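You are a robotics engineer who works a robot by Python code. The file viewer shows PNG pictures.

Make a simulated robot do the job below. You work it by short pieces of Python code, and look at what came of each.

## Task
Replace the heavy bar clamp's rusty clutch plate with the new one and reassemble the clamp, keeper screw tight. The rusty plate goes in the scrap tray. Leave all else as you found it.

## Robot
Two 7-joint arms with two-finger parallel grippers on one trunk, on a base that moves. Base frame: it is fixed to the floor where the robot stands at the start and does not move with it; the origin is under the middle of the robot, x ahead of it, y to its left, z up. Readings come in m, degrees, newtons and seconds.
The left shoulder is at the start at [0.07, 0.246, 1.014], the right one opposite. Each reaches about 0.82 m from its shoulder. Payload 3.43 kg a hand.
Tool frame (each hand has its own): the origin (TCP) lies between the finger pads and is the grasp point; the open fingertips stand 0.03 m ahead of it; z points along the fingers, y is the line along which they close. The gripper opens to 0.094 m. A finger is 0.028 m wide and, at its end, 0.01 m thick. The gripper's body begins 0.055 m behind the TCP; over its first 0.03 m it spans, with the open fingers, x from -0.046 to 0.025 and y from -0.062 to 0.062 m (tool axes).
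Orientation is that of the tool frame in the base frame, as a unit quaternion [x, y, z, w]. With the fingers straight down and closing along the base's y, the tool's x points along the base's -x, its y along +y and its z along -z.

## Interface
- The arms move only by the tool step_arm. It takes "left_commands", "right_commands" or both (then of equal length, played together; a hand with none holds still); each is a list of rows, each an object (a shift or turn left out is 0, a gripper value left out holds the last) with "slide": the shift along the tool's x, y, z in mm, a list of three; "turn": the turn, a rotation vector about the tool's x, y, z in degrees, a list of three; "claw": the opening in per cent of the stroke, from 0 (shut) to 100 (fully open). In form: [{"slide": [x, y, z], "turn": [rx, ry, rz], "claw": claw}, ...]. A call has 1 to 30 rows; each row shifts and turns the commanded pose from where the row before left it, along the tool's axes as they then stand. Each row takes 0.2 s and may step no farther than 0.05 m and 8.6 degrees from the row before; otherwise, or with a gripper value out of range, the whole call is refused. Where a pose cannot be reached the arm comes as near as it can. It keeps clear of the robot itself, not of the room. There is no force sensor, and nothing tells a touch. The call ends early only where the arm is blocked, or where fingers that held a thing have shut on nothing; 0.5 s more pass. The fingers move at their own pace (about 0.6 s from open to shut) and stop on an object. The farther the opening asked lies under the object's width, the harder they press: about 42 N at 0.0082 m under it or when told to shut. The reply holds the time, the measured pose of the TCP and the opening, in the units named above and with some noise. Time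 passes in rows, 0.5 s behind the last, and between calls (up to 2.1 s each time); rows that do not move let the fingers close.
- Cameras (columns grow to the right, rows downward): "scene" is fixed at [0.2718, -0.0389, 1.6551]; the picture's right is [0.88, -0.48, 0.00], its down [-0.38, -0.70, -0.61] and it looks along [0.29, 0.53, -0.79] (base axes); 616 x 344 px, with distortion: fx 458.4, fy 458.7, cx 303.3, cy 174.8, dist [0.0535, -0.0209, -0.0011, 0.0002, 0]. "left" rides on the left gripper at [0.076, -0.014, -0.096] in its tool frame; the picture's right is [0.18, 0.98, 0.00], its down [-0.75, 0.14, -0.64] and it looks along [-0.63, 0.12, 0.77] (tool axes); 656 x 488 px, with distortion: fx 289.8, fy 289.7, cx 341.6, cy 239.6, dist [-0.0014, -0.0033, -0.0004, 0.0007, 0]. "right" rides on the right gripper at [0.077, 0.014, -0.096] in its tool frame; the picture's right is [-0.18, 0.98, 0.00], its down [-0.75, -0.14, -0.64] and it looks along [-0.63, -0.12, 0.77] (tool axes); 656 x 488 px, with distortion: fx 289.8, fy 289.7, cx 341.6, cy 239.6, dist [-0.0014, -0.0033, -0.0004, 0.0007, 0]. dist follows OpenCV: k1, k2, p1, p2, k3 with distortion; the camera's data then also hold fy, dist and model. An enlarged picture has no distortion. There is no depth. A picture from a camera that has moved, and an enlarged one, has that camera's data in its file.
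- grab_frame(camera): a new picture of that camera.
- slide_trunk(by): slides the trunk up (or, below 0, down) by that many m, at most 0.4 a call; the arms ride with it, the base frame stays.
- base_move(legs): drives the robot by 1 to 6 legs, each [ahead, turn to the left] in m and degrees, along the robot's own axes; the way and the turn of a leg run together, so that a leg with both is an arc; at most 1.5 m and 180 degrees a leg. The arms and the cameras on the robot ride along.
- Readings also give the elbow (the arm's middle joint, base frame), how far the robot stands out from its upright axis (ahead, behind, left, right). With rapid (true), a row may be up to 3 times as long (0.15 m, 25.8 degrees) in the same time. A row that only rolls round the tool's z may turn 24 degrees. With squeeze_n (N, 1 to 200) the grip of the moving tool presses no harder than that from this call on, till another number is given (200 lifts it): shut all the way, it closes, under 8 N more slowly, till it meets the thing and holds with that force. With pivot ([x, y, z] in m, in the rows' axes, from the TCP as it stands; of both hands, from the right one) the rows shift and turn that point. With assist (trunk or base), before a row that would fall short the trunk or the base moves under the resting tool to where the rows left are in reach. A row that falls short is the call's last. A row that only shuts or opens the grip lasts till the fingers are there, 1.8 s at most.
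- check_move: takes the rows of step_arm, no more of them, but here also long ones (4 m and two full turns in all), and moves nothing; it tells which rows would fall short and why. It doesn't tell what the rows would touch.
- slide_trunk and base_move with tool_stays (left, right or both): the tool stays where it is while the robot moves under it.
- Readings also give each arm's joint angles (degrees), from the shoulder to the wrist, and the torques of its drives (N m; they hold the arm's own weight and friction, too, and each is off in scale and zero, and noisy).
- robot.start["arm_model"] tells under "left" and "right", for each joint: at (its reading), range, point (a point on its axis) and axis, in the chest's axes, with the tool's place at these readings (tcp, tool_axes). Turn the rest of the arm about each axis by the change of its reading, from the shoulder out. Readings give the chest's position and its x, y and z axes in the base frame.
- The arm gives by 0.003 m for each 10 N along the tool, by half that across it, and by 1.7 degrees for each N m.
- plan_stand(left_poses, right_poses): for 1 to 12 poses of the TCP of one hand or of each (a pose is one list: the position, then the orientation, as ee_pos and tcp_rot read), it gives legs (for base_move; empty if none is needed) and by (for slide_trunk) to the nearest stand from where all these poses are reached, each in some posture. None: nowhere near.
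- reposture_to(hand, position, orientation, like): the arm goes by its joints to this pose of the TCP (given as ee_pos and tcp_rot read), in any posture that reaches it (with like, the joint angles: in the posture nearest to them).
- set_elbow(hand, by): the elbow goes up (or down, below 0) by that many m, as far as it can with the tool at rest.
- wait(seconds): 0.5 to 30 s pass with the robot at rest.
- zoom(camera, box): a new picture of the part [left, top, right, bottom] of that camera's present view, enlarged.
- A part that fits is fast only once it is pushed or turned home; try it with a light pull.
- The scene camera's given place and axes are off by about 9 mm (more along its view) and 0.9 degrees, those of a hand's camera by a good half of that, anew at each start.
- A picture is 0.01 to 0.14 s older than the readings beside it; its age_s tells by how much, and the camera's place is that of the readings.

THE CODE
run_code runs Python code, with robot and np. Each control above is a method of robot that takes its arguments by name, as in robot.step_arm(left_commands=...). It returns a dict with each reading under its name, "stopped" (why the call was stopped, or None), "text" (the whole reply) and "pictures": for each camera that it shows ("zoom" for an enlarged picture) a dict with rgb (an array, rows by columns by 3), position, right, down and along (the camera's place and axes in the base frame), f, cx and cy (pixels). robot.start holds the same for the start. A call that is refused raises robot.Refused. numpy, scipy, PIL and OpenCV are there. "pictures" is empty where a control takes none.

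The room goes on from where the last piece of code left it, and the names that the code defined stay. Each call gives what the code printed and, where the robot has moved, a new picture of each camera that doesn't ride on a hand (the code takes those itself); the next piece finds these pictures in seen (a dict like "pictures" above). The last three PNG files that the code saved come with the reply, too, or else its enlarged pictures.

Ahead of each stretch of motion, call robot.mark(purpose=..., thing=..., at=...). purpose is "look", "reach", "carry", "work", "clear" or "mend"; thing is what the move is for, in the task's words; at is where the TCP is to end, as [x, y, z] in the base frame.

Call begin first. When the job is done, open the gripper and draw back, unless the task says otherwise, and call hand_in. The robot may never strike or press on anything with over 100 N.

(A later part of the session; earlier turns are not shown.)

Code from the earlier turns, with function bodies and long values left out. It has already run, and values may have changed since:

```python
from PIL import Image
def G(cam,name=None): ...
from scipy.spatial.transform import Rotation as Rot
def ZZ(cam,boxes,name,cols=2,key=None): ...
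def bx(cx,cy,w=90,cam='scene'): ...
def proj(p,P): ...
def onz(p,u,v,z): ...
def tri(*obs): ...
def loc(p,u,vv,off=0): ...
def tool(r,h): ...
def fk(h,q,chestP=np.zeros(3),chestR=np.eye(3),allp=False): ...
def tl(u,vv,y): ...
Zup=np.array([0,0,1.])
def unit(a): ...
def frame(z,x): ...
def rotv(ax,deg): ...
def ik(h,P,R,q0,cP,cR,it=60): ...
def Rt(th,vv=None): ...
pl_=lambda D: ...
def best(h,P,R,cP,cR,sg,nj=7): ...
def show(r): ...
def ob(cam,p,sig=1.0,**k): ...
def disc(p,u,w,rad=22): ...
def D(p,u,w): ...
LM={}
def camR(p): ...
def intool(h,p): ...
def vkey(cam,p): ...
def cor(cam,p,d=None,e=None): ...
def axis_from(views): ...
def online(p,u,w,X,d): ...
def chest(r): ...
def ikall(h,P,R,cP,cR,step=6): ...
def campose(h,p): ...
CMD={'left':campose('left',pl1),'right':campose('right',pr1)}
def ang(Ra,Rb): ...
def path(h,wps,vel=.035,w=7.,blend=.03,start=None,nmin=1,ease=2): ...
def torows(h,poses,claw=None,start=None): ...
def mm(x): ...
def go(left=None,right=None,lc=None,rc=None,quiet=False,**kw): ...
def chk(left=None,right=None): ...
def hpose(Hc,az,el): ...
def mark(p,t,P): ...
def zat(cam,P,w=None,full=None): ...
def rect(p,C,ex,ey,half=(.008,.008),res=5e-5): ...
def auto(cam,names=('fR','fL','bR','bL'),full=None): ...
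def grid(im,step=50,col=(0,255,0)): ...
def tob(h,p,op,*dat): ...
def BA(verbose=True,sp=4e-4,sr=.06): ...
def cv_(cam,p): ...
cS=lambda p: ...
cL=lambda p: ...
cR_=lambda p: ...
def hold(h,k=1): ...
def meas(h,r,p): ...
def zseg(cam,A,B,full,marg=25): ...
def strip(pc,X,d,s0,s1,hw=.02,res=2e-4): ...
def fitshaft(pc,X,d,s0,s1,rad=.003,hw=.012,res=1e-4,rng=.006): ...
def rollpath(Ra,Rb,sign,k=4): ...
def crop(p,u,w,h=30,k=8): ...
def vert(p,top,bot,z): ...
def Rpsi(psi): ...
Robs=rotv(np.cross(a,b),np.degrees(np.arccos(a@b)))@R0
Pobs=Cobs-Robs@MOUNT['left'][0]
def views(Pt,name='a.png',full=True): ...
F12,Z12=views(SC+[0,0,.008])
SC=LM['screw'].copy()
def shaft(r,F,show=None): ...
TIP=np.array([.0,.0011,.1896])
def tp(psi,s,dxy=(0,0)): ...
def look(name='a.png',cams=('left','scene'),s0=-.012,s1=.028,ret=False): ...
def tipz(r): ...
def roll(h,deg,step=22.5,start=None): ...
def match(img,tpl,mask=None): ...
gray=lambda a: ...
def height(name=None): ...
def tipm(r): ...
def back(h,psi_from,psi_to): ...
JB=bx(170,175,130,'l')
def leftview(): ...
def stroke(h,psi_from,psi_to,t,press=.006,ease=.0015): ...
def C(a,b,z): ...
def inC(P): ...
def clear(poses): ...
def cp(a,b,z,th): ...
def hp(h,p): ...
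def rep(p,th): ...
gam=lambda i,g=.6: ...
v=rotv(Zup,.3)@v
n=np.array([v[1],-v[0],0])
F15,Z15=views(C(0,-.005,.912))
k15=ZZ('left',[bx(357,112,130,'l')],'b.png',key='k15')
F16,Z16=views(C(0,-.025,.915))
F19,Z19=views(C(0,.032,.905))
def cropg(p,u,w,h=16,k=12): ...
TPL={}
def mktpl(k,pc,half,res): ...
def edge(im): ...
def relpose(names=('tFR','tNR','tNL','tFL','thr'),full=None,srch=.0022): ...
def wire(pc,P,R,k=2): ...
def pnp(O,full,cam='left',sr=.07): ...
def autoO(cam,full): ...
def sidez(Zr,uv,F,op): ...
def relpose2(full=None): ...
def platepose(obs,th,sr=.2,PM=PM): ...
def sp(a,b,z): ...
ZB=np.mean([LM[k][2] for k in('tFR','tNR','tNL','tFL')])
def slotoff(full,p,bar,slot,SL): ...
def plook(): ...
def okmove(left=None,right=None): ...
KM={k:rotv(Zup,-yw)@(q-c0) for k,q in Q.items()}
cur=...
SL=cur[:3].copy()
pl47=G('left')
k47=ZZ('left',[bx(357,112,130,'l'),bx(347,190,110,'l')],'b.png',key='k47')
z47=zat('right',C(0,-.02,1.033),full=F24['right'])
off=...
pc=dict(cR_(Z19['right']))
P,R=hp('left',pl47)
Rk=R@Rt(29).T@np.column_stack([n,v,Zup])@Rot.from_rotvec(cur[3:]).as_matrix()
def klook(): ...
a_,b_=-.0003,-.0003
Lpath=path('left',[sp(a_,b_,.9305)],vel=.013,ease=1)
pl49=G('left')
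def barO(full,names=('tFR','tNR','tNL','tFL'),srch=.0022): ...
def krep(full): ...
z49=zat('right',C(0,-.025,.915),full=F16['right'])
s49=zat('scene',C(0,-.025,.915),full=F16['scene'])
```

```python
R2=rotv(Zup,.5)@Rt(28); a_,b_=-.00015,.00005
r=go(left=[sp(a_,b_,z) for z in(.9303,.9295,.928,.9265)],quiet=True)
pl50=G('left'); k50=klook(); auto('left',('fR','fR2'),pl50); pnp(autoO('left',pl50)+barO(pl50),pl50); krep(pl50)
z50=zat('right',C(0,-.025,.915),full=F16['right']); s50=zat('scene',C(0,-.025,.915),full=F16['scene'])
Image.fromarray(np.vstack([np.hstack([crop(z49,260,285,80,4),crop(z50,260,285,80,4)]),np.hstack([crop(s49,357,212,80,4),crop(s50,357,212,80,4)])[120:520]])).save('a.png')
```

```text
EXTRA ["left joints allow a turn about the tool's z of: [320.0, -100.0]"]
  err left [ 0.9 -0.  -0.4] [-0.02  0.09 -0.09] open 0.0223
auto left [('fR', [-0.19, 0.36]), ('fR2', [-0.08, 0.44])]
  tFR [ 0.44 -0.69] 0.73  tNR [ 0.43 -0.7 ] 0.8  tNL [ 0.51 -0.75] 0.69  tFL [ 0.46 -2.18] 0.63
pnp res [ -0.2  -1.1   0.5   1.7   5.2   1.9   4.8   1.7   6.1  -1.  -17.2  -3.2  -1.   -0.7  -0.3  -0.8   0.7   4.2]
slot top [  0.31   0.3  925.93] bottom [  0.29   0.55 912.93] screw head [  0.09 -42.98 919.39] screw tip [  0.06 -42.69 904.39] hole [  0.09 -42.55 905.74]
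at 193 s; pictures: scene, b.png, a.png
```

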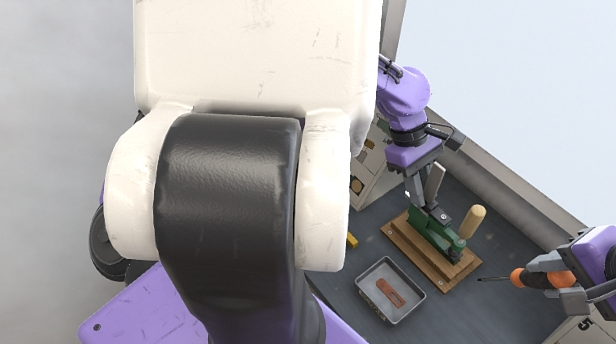

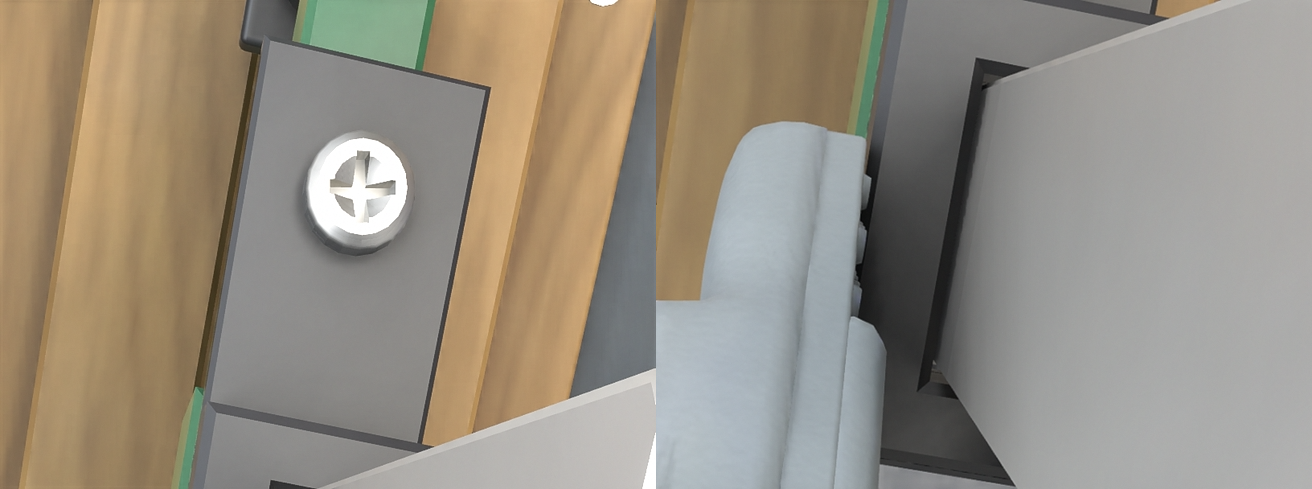

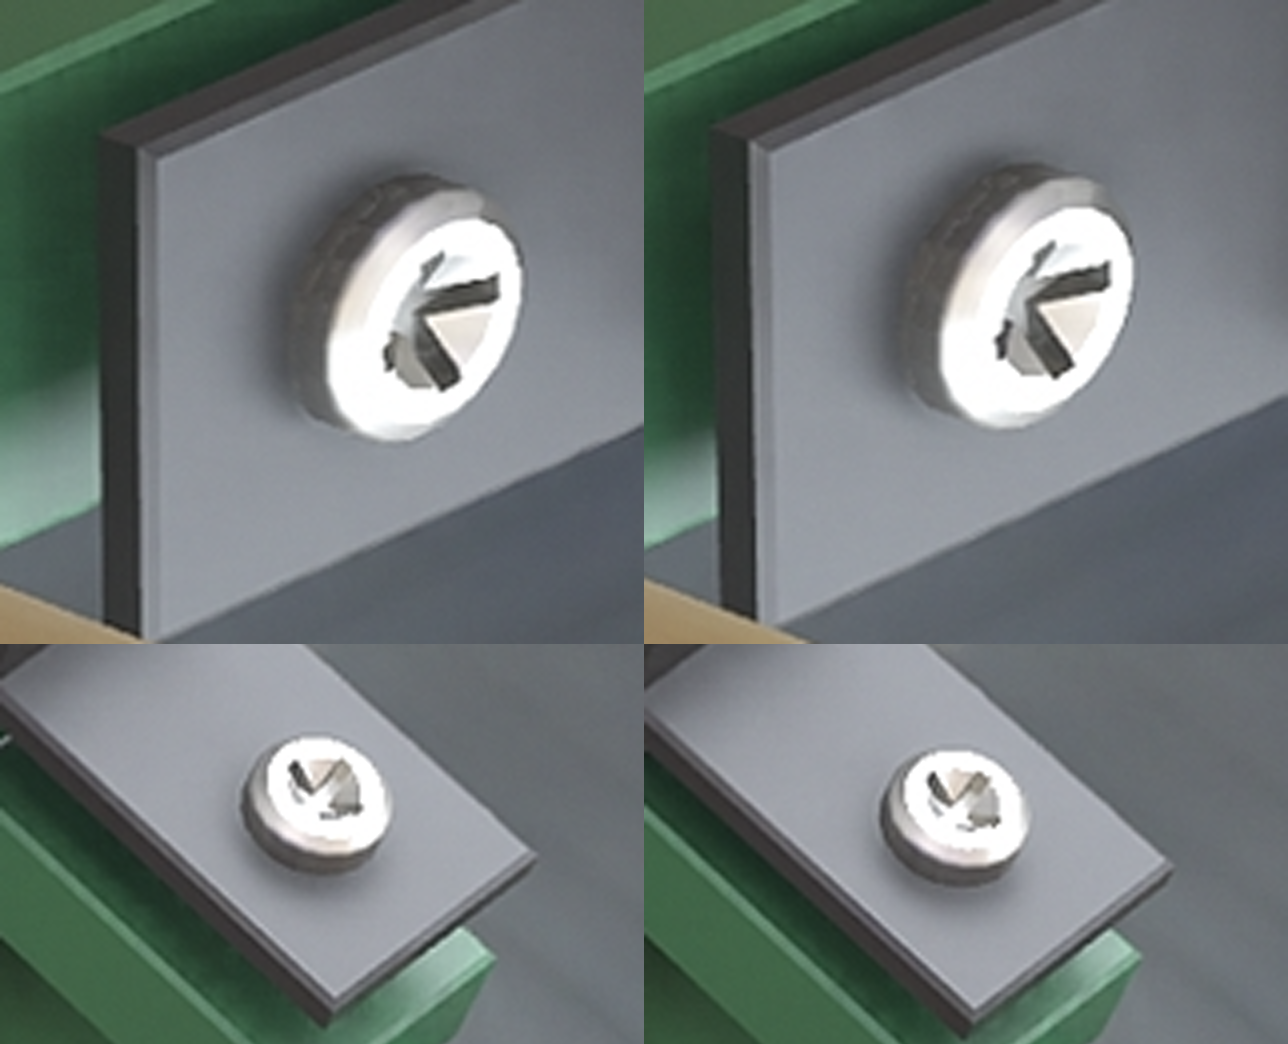

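```python
def fixR(z):
    pc=dict(cR_(Z19['right'])); pc.update(cx=z['cx'],cy=z['cy'],f=z['f'],rgb=z['rgb']); return pc
def shiftof(pa,pb,X,half,srch,X2=None):
    X2=X if X2 is None else X2
    t=rect(pa,X,v,n,(half,half),1e-4); im=rect(pb,X2,v,n,(half+srch,half+srch),1e-4); x,y,s=match(im,t); o=(np.array([x,y])-(im.shape[0]-t.shape[0])/2)*1e-4; return X2+v*o[0]+n*o[1],s
H0=C(-.0002,-.0428,.9178); JC=C(-.0105,-.055,.896)
def screwpos(zr,zs,dz):
    out=[]
    for pa,pb in((fixR(Z15['right']),fixR(zr)),(cS(Z15['scene']),cS(zs))):
        J,s0=shiftof(pa,pb,JC,.004,.002); X,s=shiftof(pa,pb,H0,.0045,.005,H0+[0,0,dz]); out.append((pb,*proj(pb,X-(J-JC)))); print('  jaw',np.round((J-JC)*1e3,2),round(s0,2),round(s,2))
    return out
o=screwpos(z50,s50,.002)
pnp(autoO('left',pl50)+barO(pl50,('tFR','tNR','tNL')),pl50); krep(pl50)
X,e=tri(*o); print(inC(X)-inC(H0),e)
for pb,u,w in o: print(inC(onz(pb,u,w,.9202))-inC(H0))
print('left view then',inC(onz(cL(k15[0]),361,176.5,.9178)),'now',inC(onz(cL(k50[0]),363.5,187,.9202)))
```

```text
jaw [-0.72  0.19  0.  ] 0.98 0.98
  jaw [-0.32  0.12  0.  ] 0.96 0.97
  tFR [ 0.44 -0.69] 0.73  tNR [ 0.43 -0.7 ] 0.8  tNL [ 0.51 -0.75] 0.7
pnp res [ 0.1  0.1  0.6 -0.  -0.  -0.2  0.1 -0.  -0.4  0.2 -0.6 -0.6  0.  -0.2  1.2  1.2]
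slot top [ -0.13   0.27 925.61] bottom [ -0.15   0.52 912.62] screw head [ -0.19 -43.01 919.09] screw tip [ -0.21 -42.73 904.09] hole [  0.09 -42.55 905.74]
[-0.14  0.01  2.14] [0.1, 0.1]
[-0.43 -0.29  2.4 ]
[-0.17 -0.02  2.4 ]
left view then [  0.49 -42.93 917.8 ] now [ -0.09 -42.77 920.2 ]
at 193 s; pictures: 597_zoom.png, 598_zoom.png, 599_zoom.png
```

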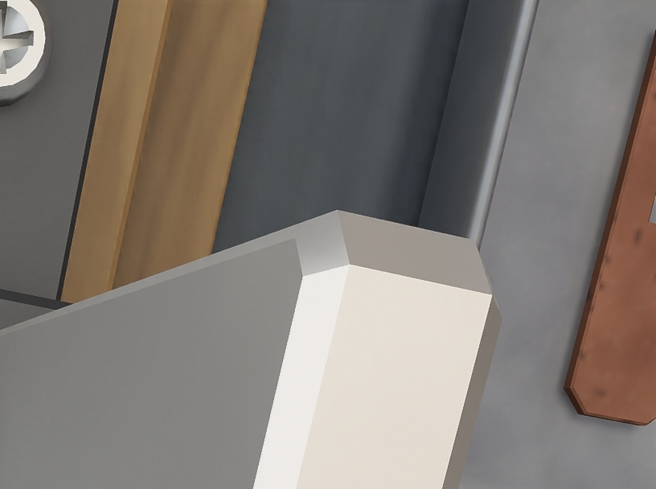

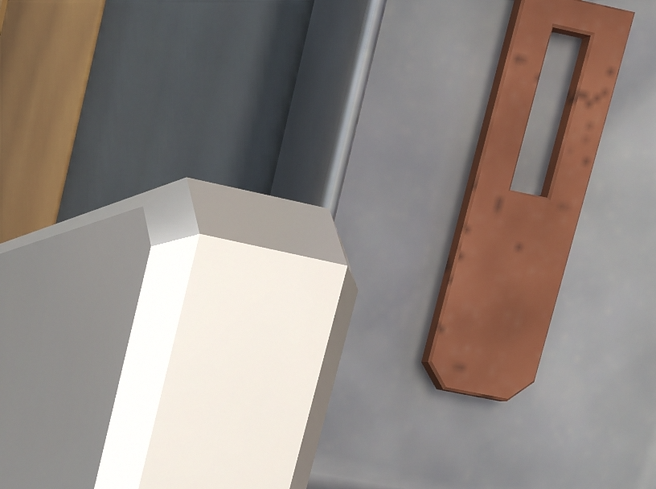

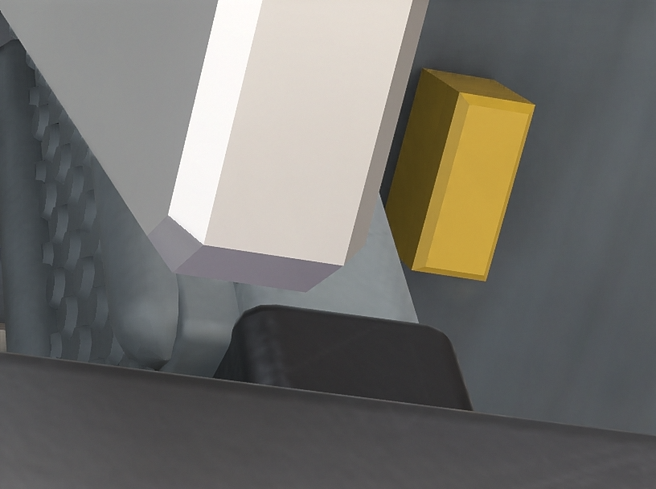

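```python
r=go(left=[sp(a_,b_,z) for z in(.9255,.9243,.923,.9215,.920,.9191)],quiet=True)
k51=klook(); z51=zat('right',C(0,-.025,.915),full=F16['right']); s51=zat('scene',C(0,-.025,.915),full=F16['scene'])
X,e=tri(*screwpos(z51,s51,0)); print(inC(X)-inC(H0),e)
Image.fromarray(np.hstack([Z15['right']['rgb'],z51['rgb']])).save('a.png')
KC=C(-.011,-.056,.909)
print('keeper corner shift',[np.round((shiftof(pa,pb,KC,.003,.004)[0]-KC)*1e3,2) for pa,pb in((fixR(Z15['right']),fixR(z51)),(cS(Z15['scene']),cS(s51)))])
```

```text
EXTRA ["left joints allow a turn about the tool's z of: [320.0, -100.0]"]
  err left [-0.   0.2 -1.7] [-0.02  0.09 -0.09] open 0.0223
  jaw [-0.88  0.35  0.  ] 0.98 0.98
  jaw [-0.73  0.1   0.  ] 0.97 0.97
[-0.22  0.04 -0.14] [0.0, 0.0]
keeper corner shift [array([-0.51,  0.4 ,  0.  ]), array([-0.39,  0.31,  0.  ])]
at 195 s; pictures: scene, b.png, a.png
```

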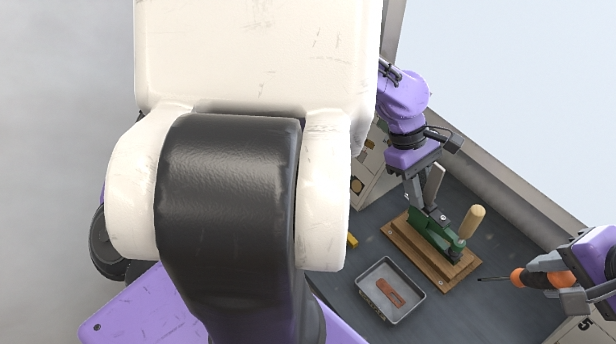

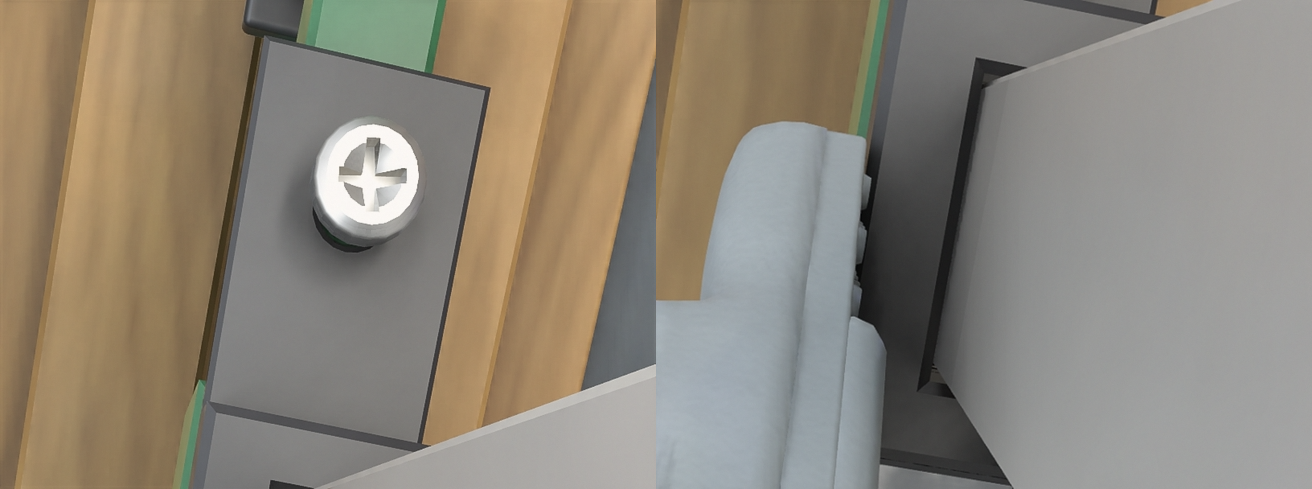

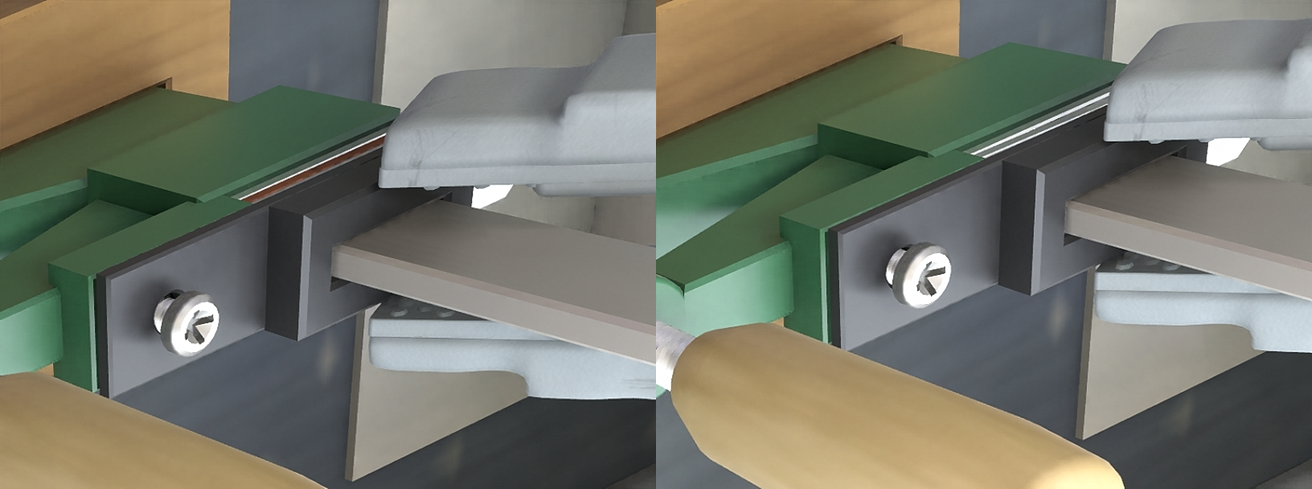

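```python
pk=cor('left',k51[0]); E=[onz(pk,*u,.9177) for u in((339,173),(407,175.5),(374.5,138),(372,211))]
CA=np.mean([np.degrees(np.arctan2(*(E[0]-E[1])[[1,0]]))%90,np.degrees(np.arctan2(*(E[2]-E[3])[[1,0]]))%90]); print('cross',CA)
PA=180+CA+.5; PB=PA-270
Lpath=hold('left',2)+path('left',[cp(0,.021,.925,28),cp(0,.055,.95,28),cp(-.065,.052,.945,28),(Pobs,Robs)],blend=[.006,.018,.018],vel=.03); print(clear(Lpath))
Rs=rollpath(CMD['right'][1],Rpsi(PA),0,4); h=.0047; ER=np.array([.0008,.0011,.0002])
Rpath=path('right',[(np.array([.672,.205,.975])-Rs[1]@TIP,Rs[1]),(SC+[-.008,-.002,.06]-Rpsi(PA)@TIP,Rpsi(PA)),tp(PA,h+.006)],blend=[.03,.02],vel=.03)
Rpath=hold('right',max(0,len(Lpath)+4-len(Rpath)))+Rpath
print('tip-handle',min(np.linalg.norm(((P+R@TIP*s)-C(0,-.0925,0))[:2]) for P,R in Rpath for s in(1,.8)))
Lx=Lpath+[Lpath[-1]]*30; print('cam-driver',min(np.linalg.norm(a[0]+a[1]@[.088,-.016,-.11]-(b[0]+b[1]@TIP*s)) for a,b in zip(Lx,Rpath) for s in np.linspace(-.6,1,12)))
assert okmove(Lpath,Rpath)
mark('reach','keeper screw',Rpath[-1][0])
r=go(left=Lpath,right=Rpath,lc=mm(33))
F52,Z52=views(SC+[0,0,.008]); j52=robot.zoom(camera='left',box=JB)['pictures']['zoom']; t52=ZZ('left',[bx(175,240,110,'l'),JB],'b.png')
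```

```text
cross 18.618696494388562
{'bar': (0.0064, 'fing-', 0), 'handle': (0.0727, 'fing+', 0), 'board': (0.0119, 'body', 4)}
tip-handle 0.04028985046986213
cam-driver 0.1201180624985846
16 every row is in reach
t 198.8 stopped None chest [0.2466, 0.0395, 1.1792]
left [0.6113, 0.2796, 0.8955] [0.675, -0.652, 0.345, 0.017] open 0.033 
   q [128.1, 37.1, 20.1, 127.9, -25.4, 4.9, 77.6] tau [12.37, -1.76, 5.87, -0.45, -0.02, 0.25, 0.06] elb [0.376, 0.5175, 1.3015]
right [0.7129, 0.2455, 1.1138] [-0.169, 0.986, 0.0, -0.001] open 0.0282 
   q [124.5, 1.2, 64.6, 71.5, 101.0, 98.1, -152.0] tau [17.16, 3.34, 6.93, -4.89, -0.16, -0.39, 0.15] elb [0.6177, -0.0759, 1.3326]
EXTRA ["left joints allow a turn about the tool's z of: [310.0, -220.0]", "right joints allow a turn about the tool's z of: [330.0, -20.0]"]
  err left [ 0.9  0.8 -0.3] [-0.15 -0.02  0.04] open 0.033
  err right [0.7 2.3 1.1] [-0.02  0.11  0.33] open 0.0282
at 199 s; pictures: scene, a.png, b.png
```

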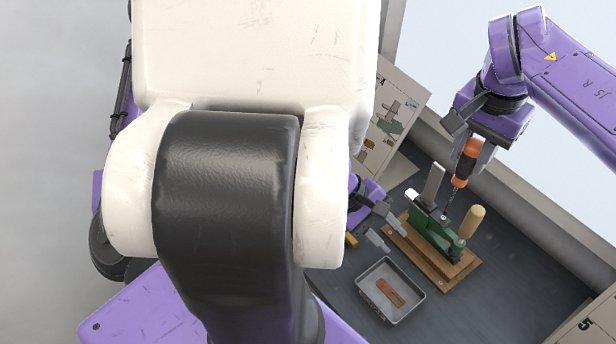

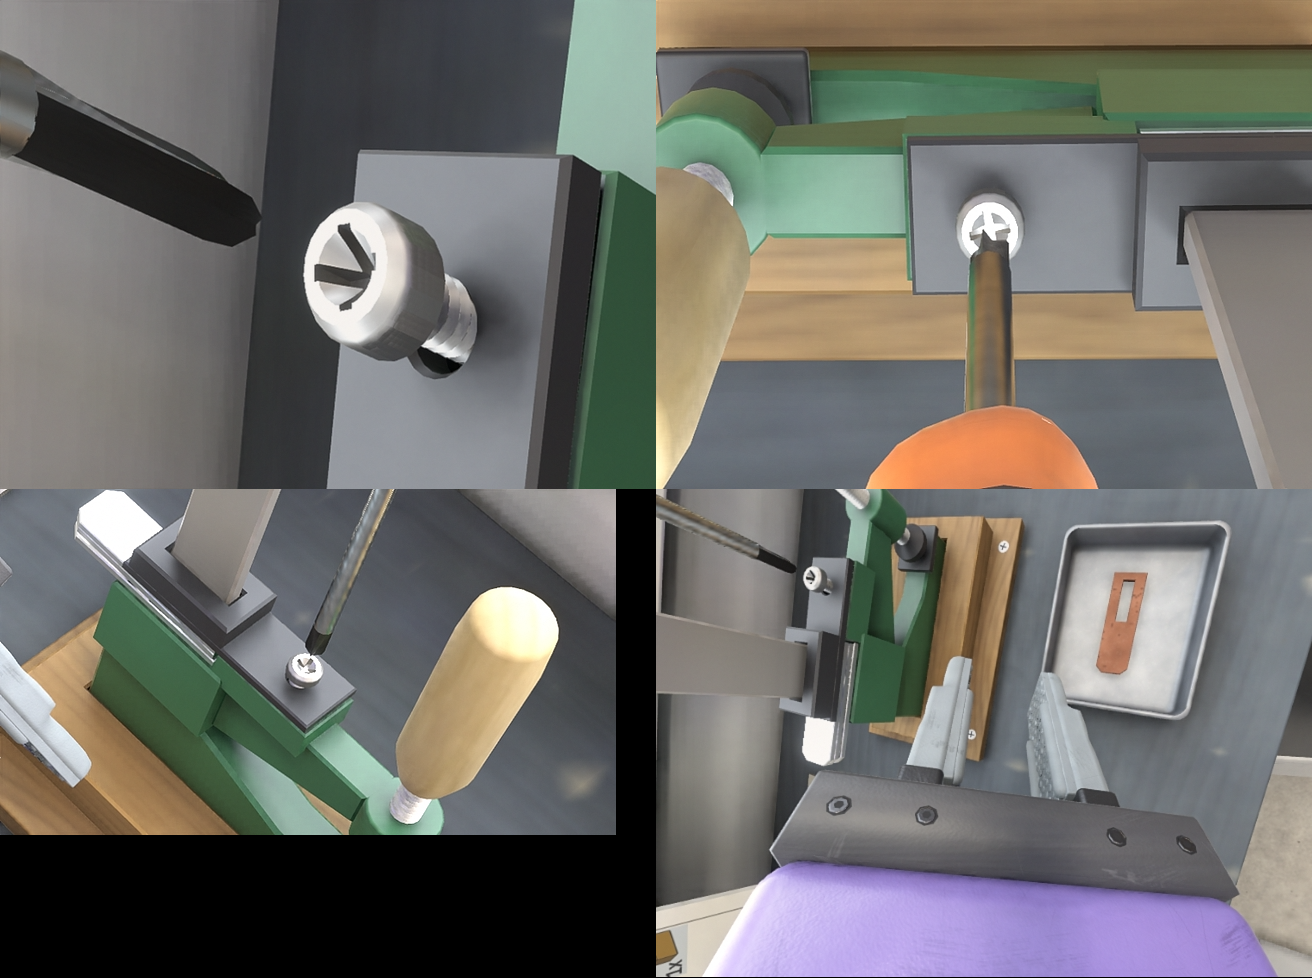

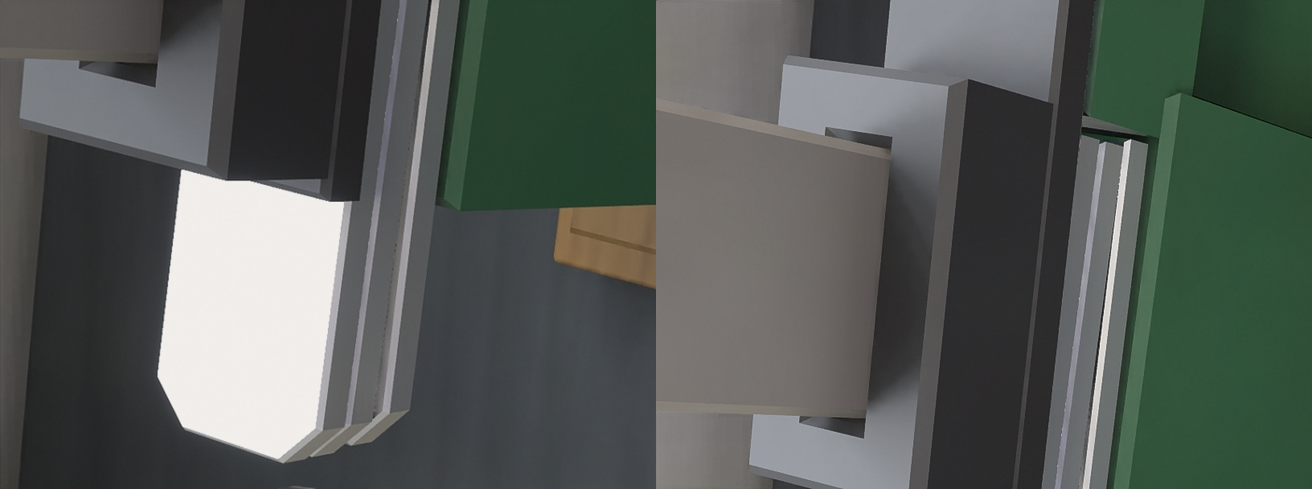

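```python
ims=[]
for c in('left','scene','right'):
    pc=cv_(c,Z52[c]); im,ey=strip(pc,SC,Zup,-.004,.036,.0065,3.3333e-5); print(c,ey); ims.append(grid(gam(im),30))
Image.fromarray(np.vstack(ims)).save('a.png'); print(height()[:3],tipm(r))
```

```text
left [-0.1154 -0.9933  0.    ]
scene [ 0.5273 -0.8497  0.    ]
right [ 0.1331 -0.9911  0.    ]
(np.float32(0.0052708425), np.float32(9.3328665e-05), 0.755608081817627) [-0.0014  0.0015  0.0117]
at 199 s; pictures: a.png
```

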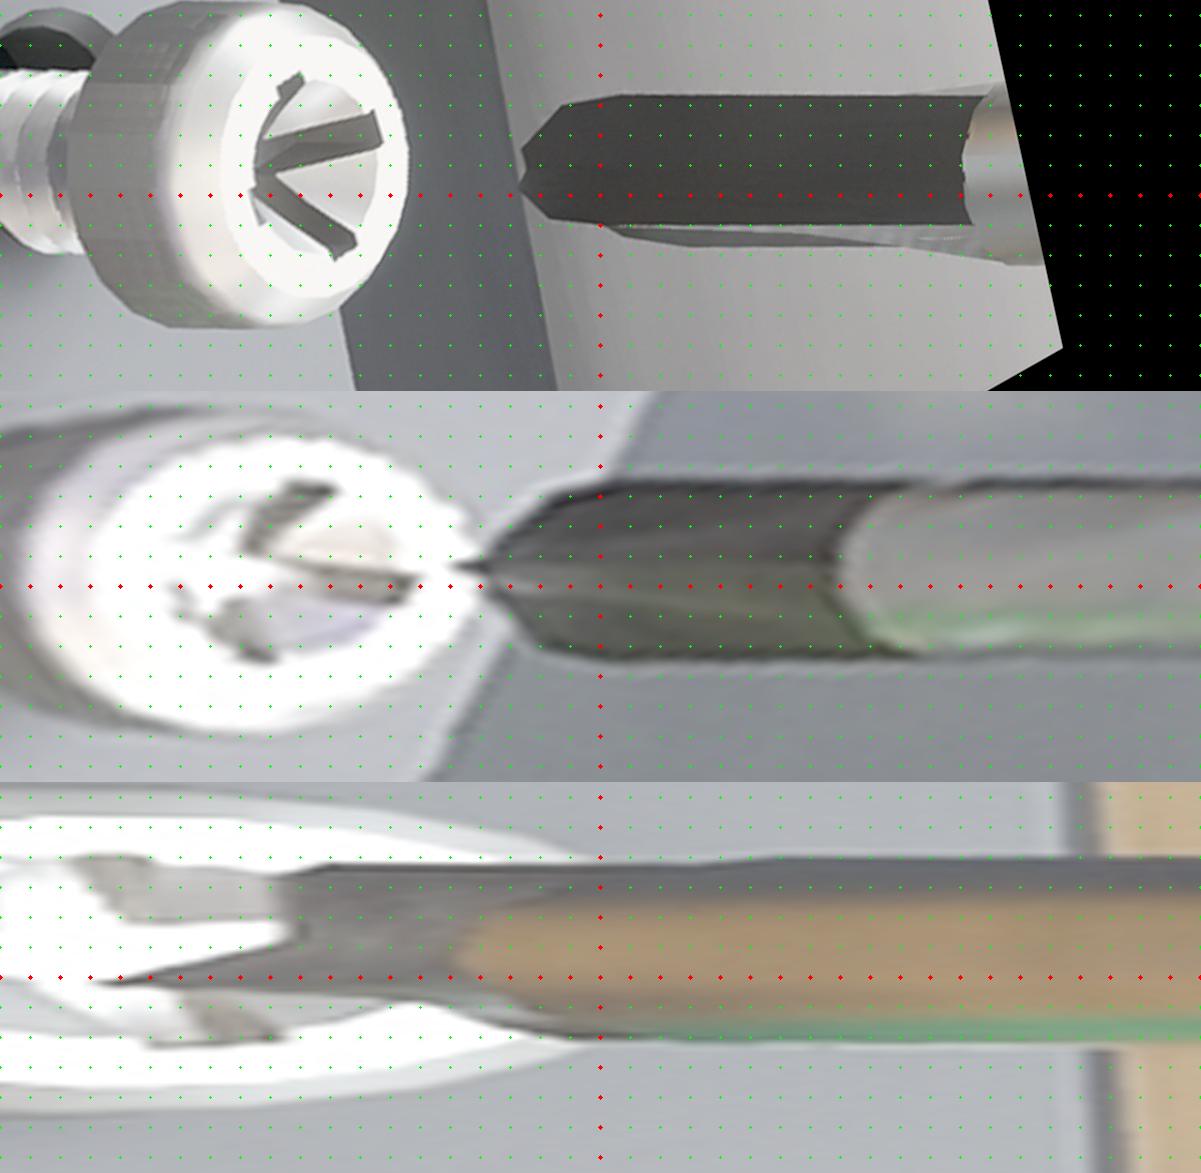

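```python
ER=(SC+[0,0,.0121])-(CMD['right'][0]+CMD['right'][1]@TIP); ER[2]=.0006; print(ER)
PA=188.5; PB=PA-270; h=.0047; hoff=height()[0]-h
def stroke(h,psi_from,psi_to,t,press=.006,ease=.001,pre=[],step=24):
    c=-t[:2]*.8; ps=pre+[tp(psi_from,h+.001,c),tp(psi_from,h-.004,c),tp(psi_from,h-.004-press,c)]
    e=(np.r_[(SC-ER)[:2],ps[-1][0][2]],ps[-1][1]); sg=np.sign(psi_from-psi_to); f=(e[0],e[1]@rotv(Zup,3*sg)); g=(e[0]+[0,0,ease],e[1]@rotv(Zup,10*sg))
    r=go(right=ps+[e,f,g]+roll('right',psi_from-psi_to-10*sg,step,g),quiet=True); print('  tip',tipz(r),'tau',r['right_joint torques']); return r
mark('work','keeper screw',tp(PA,-.003)[0])
HIM=[height()[3]]
r=stroke(h,PA,PB,np.zeros(3),pre=[tp(PA+3,h+.003)]); TURN2=270
h2,dy,s,im=height(); h2-=hoff; print(TURN2,h2,dy,s); HIM.append(im); Image.fromarray(np.hstack(HIM)).save('a.png'); q=ZZ('right',[bx(343,130,110,'l')],'b.png')
```

```text
[0.0008 0.0011 0.0006]
EXTRA ["right joints allow a turn about the tool's z of: [50.0, -300.0]"]
  err right [-0.3  2.5  4.8] [ 0.1  -0.24  0.42] open 0.0282
  tip [-1.4  1.6 -0.1] tau [12.31, 3.01, 3.62, -4.42, -0.06, -0.45, 0.15]
270 0.0035708626 3.9393806e-05 0.7846224904060364
at 203 s; pictures: scene, a.png, b.png
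```

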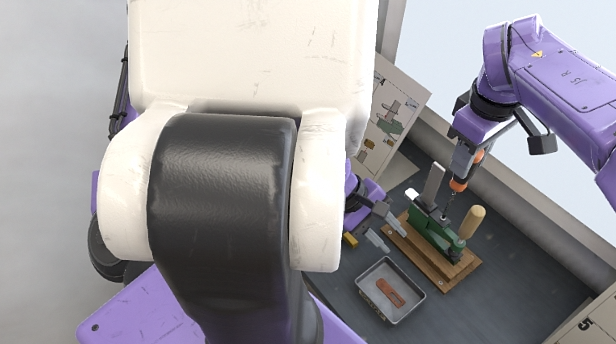

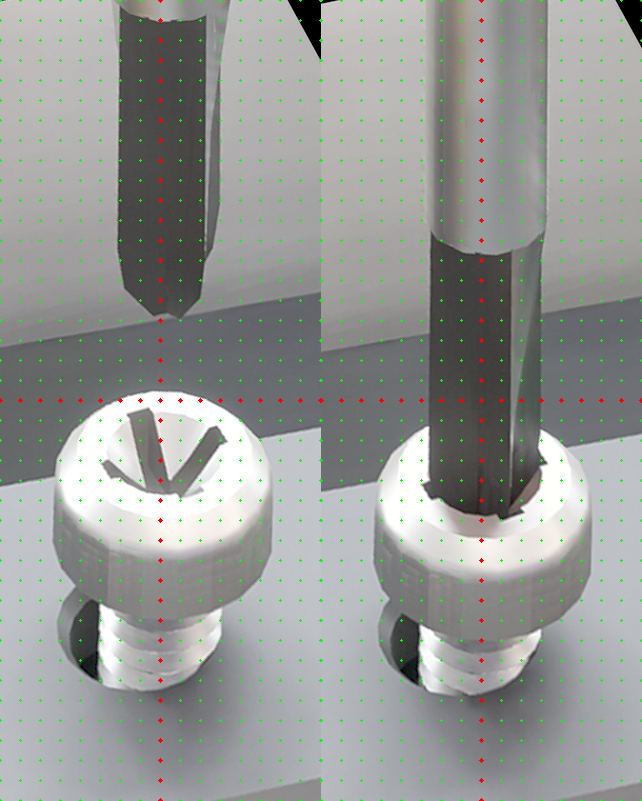

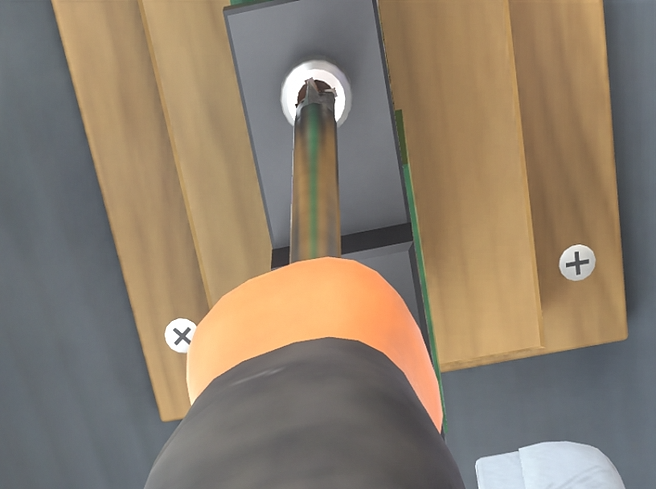

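```python
h=h2; HIM=[]
for i in range(4):
    t=back(h+.0005,PB,PA); t[:2]-=np.array([-.0005,.0009])
    r=stroke(h,PA,PB,t,ease=.0005); TURN2+=270; h2,dy,s,im=height(); h2-=hoff; print('>>',TURN2,round(h2*1e3,2),round(dy*1e3,2),round(s,2)); HIM.append(im)
    dh=h-h2; h=h2
    if r['stopped'] or not(.0005<dh<.001) or s<.5: break
Image.fromarray(np.hstack(HIM)).save('a.png'); q=ZZ('right',[bx(343,130,110,'l')],'b.png')
```

```text
EXTRA ["right joints allow a turn about the tool's z of: [320.0, -30.0]"]
  err right [ 0.3  2.  -0.6] [ 0.22  0.13 -0.01] open 0.0282
  tip over screw [-1.2  1.6  7.3]
EXTRA ["right joints allow a turn about the tool's z of: [50.0, -300.0]"]
  err right [-0.1  1.2  3.9] [-0.22 -0.26  0.42] open 0.0282
  tip [-1.1 -0.8 -2.6] tau [11.67, 2.17, 3.22, -3.91, -0.05, -0.57, 0.16]
>> 540 2.77 -0.01 0.82
EXTRA ["right joints allow a turn about the tool's z of: [320.0, -30.0]"]
  err right [ 1.4  3.3 -0.4] [-0.11 -0.01 -0.01] open 0.0282
  tip over screw [0.7 1.8 6.7]
EXTRA ["right joints allow a turn about the tool's z of: [50.0, -300.0]"]
  err right [0.2 2.1 5.5] [ 0.01 -0.16  0.26] open 0.0282
  tip [-1.2  0.9 -1.8] tau [11.05, 0.89, 3.39, -3.57, 0.23, -0.5, 0.15]
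>> 810 1.91 -0.05 0.85
EXTRA ["right joints allow a turn about the tool's z of: [320.0, -30.0]"]
  err right [ 0.5  2.4 -0.4] [-0.24  0.1  -0.01] open 0.0282
  tip over screw [-0.5  1.3  5.5]
EXTRA ["right joints allow a turn about the tool's z of: [50.0, -300.0]"]
  err right [-0.3  0.9  5.2] [-0.06 -0.25  0.58] open 0.0282
  tip [-1.4 -0.6 -3. ] tau [10.26, 1.09, 3.0, -3.28, -0.01, -0.43, 0.16]
>> 1080 1.22 0.04 0.9
EXTRA ["right joints allow a turn about the tool's z of: [320.0, -30.0]"]
  err right [-0.2  3.   0.9] [ 0.11  0.01 -0.12] open 0.0282
  tip over screw [-0.6  2.2  5.8]
EXTRA ["right joints allow a turn about the tool's z of: [50.0, -300.0]"]
  err right [-1.2  2.5  4.9] [-0.22 -0.26  0.26] open 0.0282
  tip [-2.2  0.5 -3.9] tau [11.87, 1.59, 3.59, -3.44, 0.12, -0.68, 0.11]
>> 1350 0.46 0.0 0.94
at 233 s; pictures: scene, a.png, b.png
```

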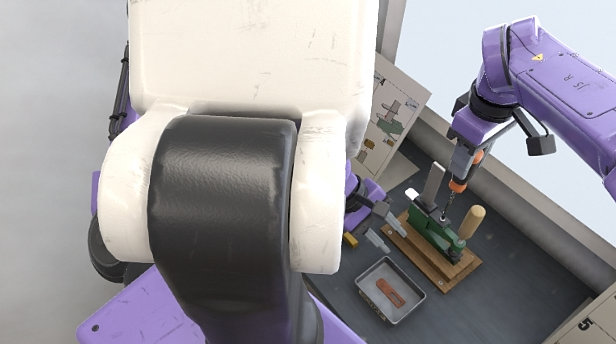

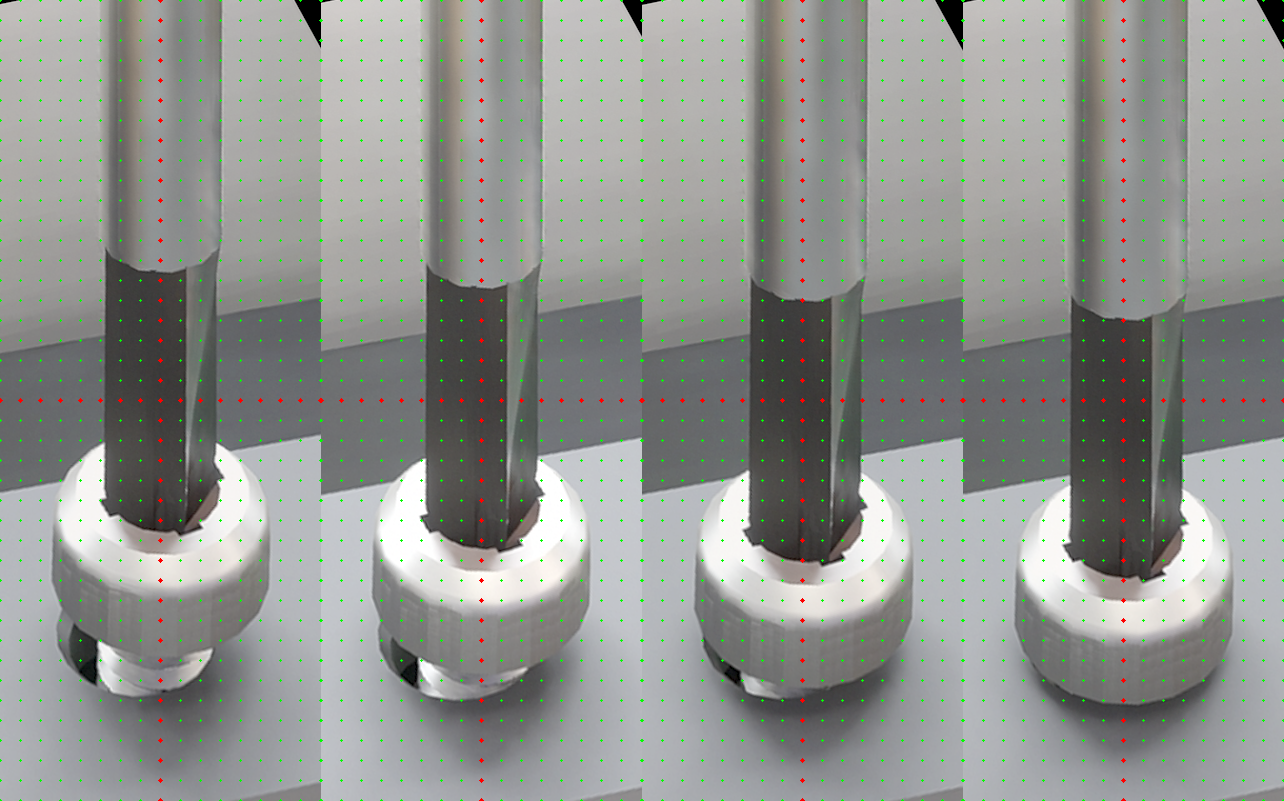

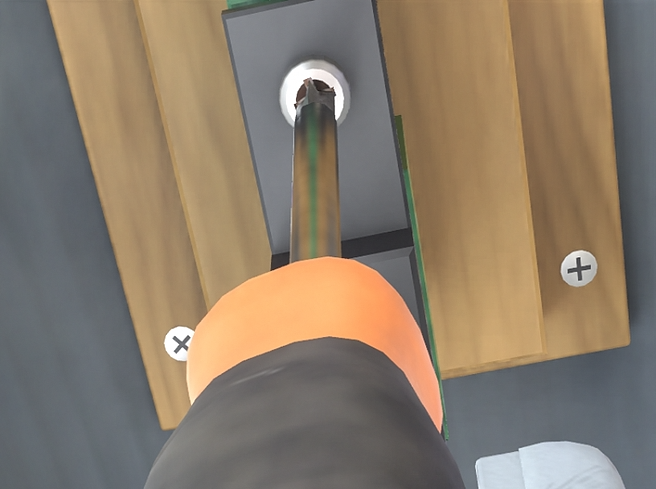

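```python
t=back(h+.0005,PB,PA); t[:2]-=np.array([-.0005,.0009])
r=stroke(h,PA,PB,t,ease=0); TURN2+=270; h2,dy,s,im=height(); h2-=hoff; print('>>',TURN2,round(h2*1e3,2),round(dy*1e3,2),round(s,2)); h=h2
ref0=np.rot90(grid(gam(strip(cL(Z12['left']),SC,Zup,-.012,.028,.008,5e-5)[0]),20))
Image.fromarray(np.hstack([HIM[-1],im,ref0])).save('a.png'); q=ZZ('right',[bx(343,130,110,'l')],'b.png'); imA=im
```

```text
EXTRA ["right joints allow a turn about the tool's z of: [320.0, -30.0]"]
  err right [-0.1  2.9 -2.1] [ 0.11  0.12 -0.12] open 0.0282
  tip over screw [-1.5  2.1  3.7]
EXTRA ["right joints allow a turn about the tool's z of: [50.0, -300.0]"]
  err right [1.  3.1 6.3] [-0.17  0.15  0.1 ] open 0.0282
  tip [-1.4  1.3 -3.8] tau [10.61, 1.99, 3.39, -2.85, -0.09, -0.57, 0.14]
>> 1620 -0.15 -0.02 0.97
at 240 s; pictures: scene, a.png, b.png
```

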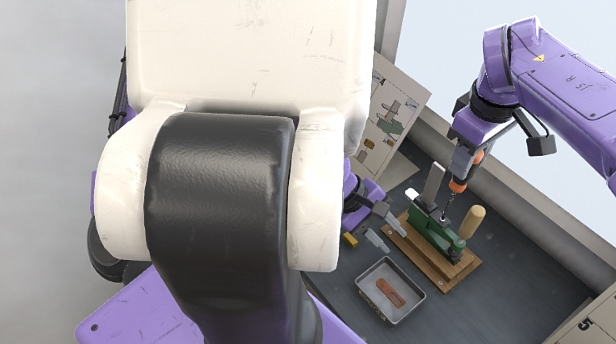

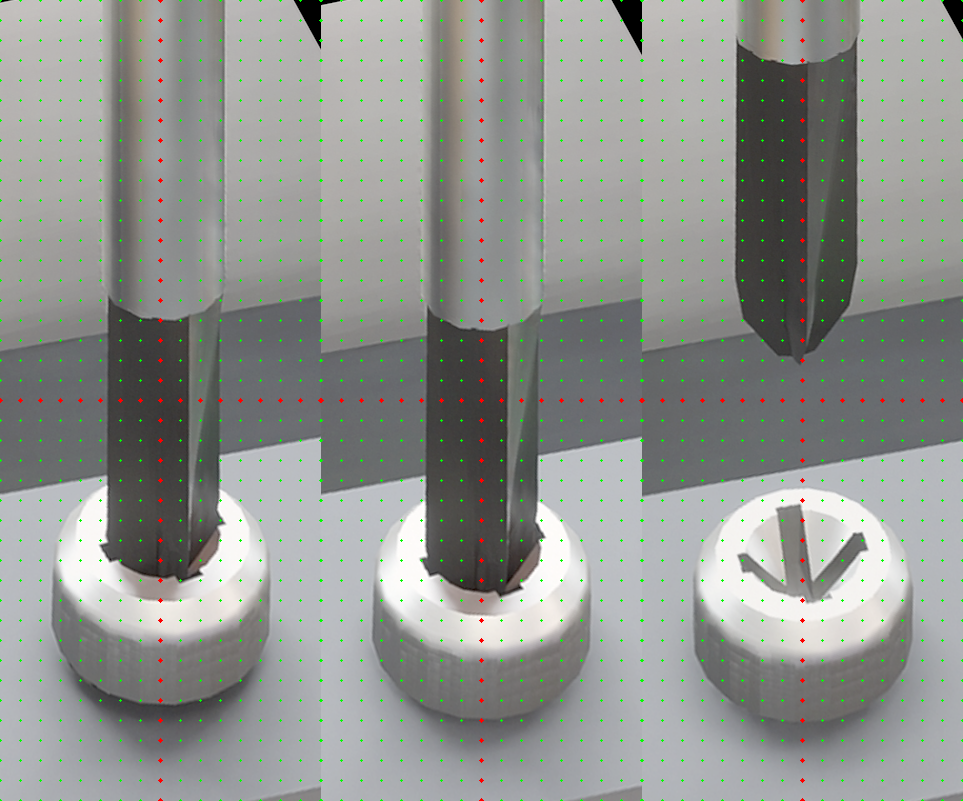

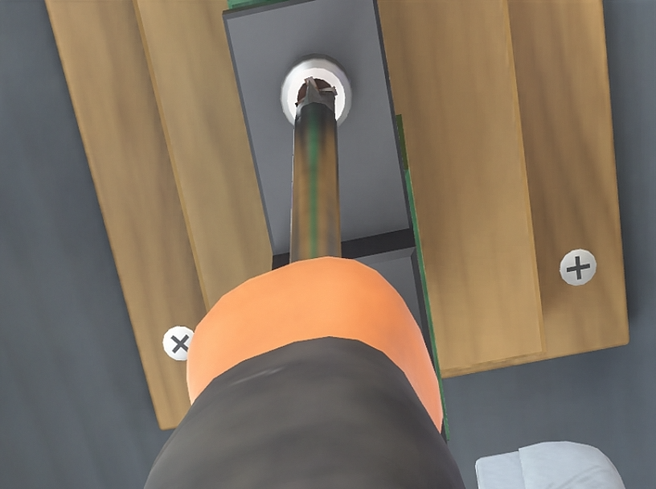

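```python
mark('work','keeper screw',tp(PB,-.005)[0])
t=back(h+.0005,PB,PA); t[:2]-=[-.0005,.0009]
hh=height(); print(hh[:3], hh[0]-hoff)
from PIL import Image
Image.fromarray(hh[3]).save('a.png')
```

```text
EXTRA ["right joints allow a turn about the tool's z of: [320.0, -30.0]"]
  err right [ 1.2  1.7 -0.5] [-0.25  0.33 -0.01] open 0.0282
  tip over screw [-1.1 -0.2  3.8]
(np.float32(0.0006632858), np.float32(7.1487615e-05), 0.9921498894691467) 0.00010359491
at 243 s; pictures: scene, a.png
```

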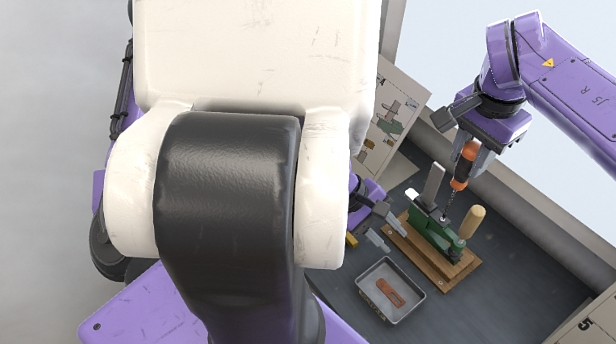

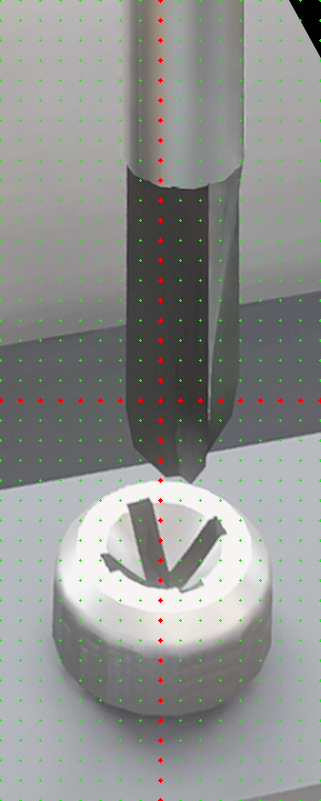

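```python
r=stroke(0.,PA,PA-140,t,press=.008,ease=0.); TURN2+=140; psi=PA-140
hh=height(); print(hh[:3], hh[0]-hoff)
Image.fromarray(hh[3]).save('a.png')
```

```text
EXTRA ["right joints allow a turn about the tool's z of: [180.0, -170.0]"]
  err right [-1.2  1.5  7.9] [-0.11 -0.3   0.27] open 0.0282
  tip [-0.2 -0.7 -4.7] tau [10.25, -0.74, 3.26, -1.92, -0.05, -0.59, 0.16]
(np.float32(-4.1791533e-05), np.float32(-6.622982e-05), 0.9628016948699951) -0.0006014824
at 246 s; pictures: scene, a.png
```

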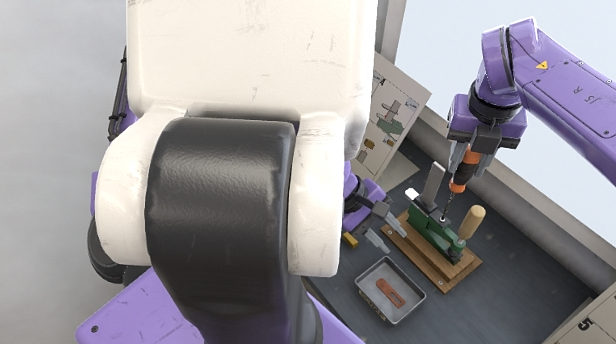

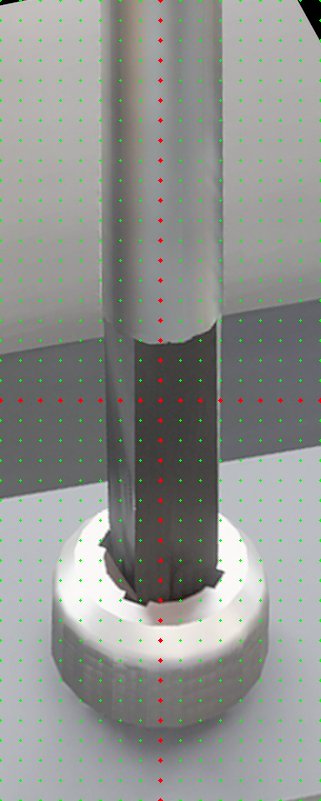

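```python
def tstep(d,step=15):
    global psi,TURN2
    r=go(right=roll('right',d,step),quiet=True); psi-=d; TURN2+=d
    tq=[r['right_joint torques'][6]]+[robot.grab_frame(camera='right')['right_joint torques'][6] for _ in range(0)]
    print('TURN2',TURN2,'psi',psi,'tip',tipz(r),'tau',r['right_joint torques']); return r
ims=[hh[3]]
r=tstep(35,18); ims.append(height()[3])
if r['right_joint torques'][6]<.3:
    r=tstep(15); ims.append(height()[3])
Image.fromarray(np.hstack(ims)).save('a.png')
```

```text
EXTRA ["right joints allow a turn about the tool's z of: [140.0, -200.0]"]
  err right [-1.7 -0.1  6.9] [ 0.04 -0.34  0.28] open 0.0282
TURN2 1795 psi 13.5 tip [-1.1 -2.1 -5.7] tau [9.88, 0.21, 3.25, -1.7, -0.07, -0.74, 0.19]
EXTRA ["right joints allow a turn about the tool's z of: [130.0, -220.0]"]
  err right [-0.5  1.6  7.4] [0.   0.   0.47] open 0.0282
TURN2 1810 psi -1.5 tip [-1.3 -0.6 -5.2] tau [9.31, -0.42, 2.92, -2.09, -0.23, -0.58, 0.29]
at 248 s; pictures: scene, a.png
```

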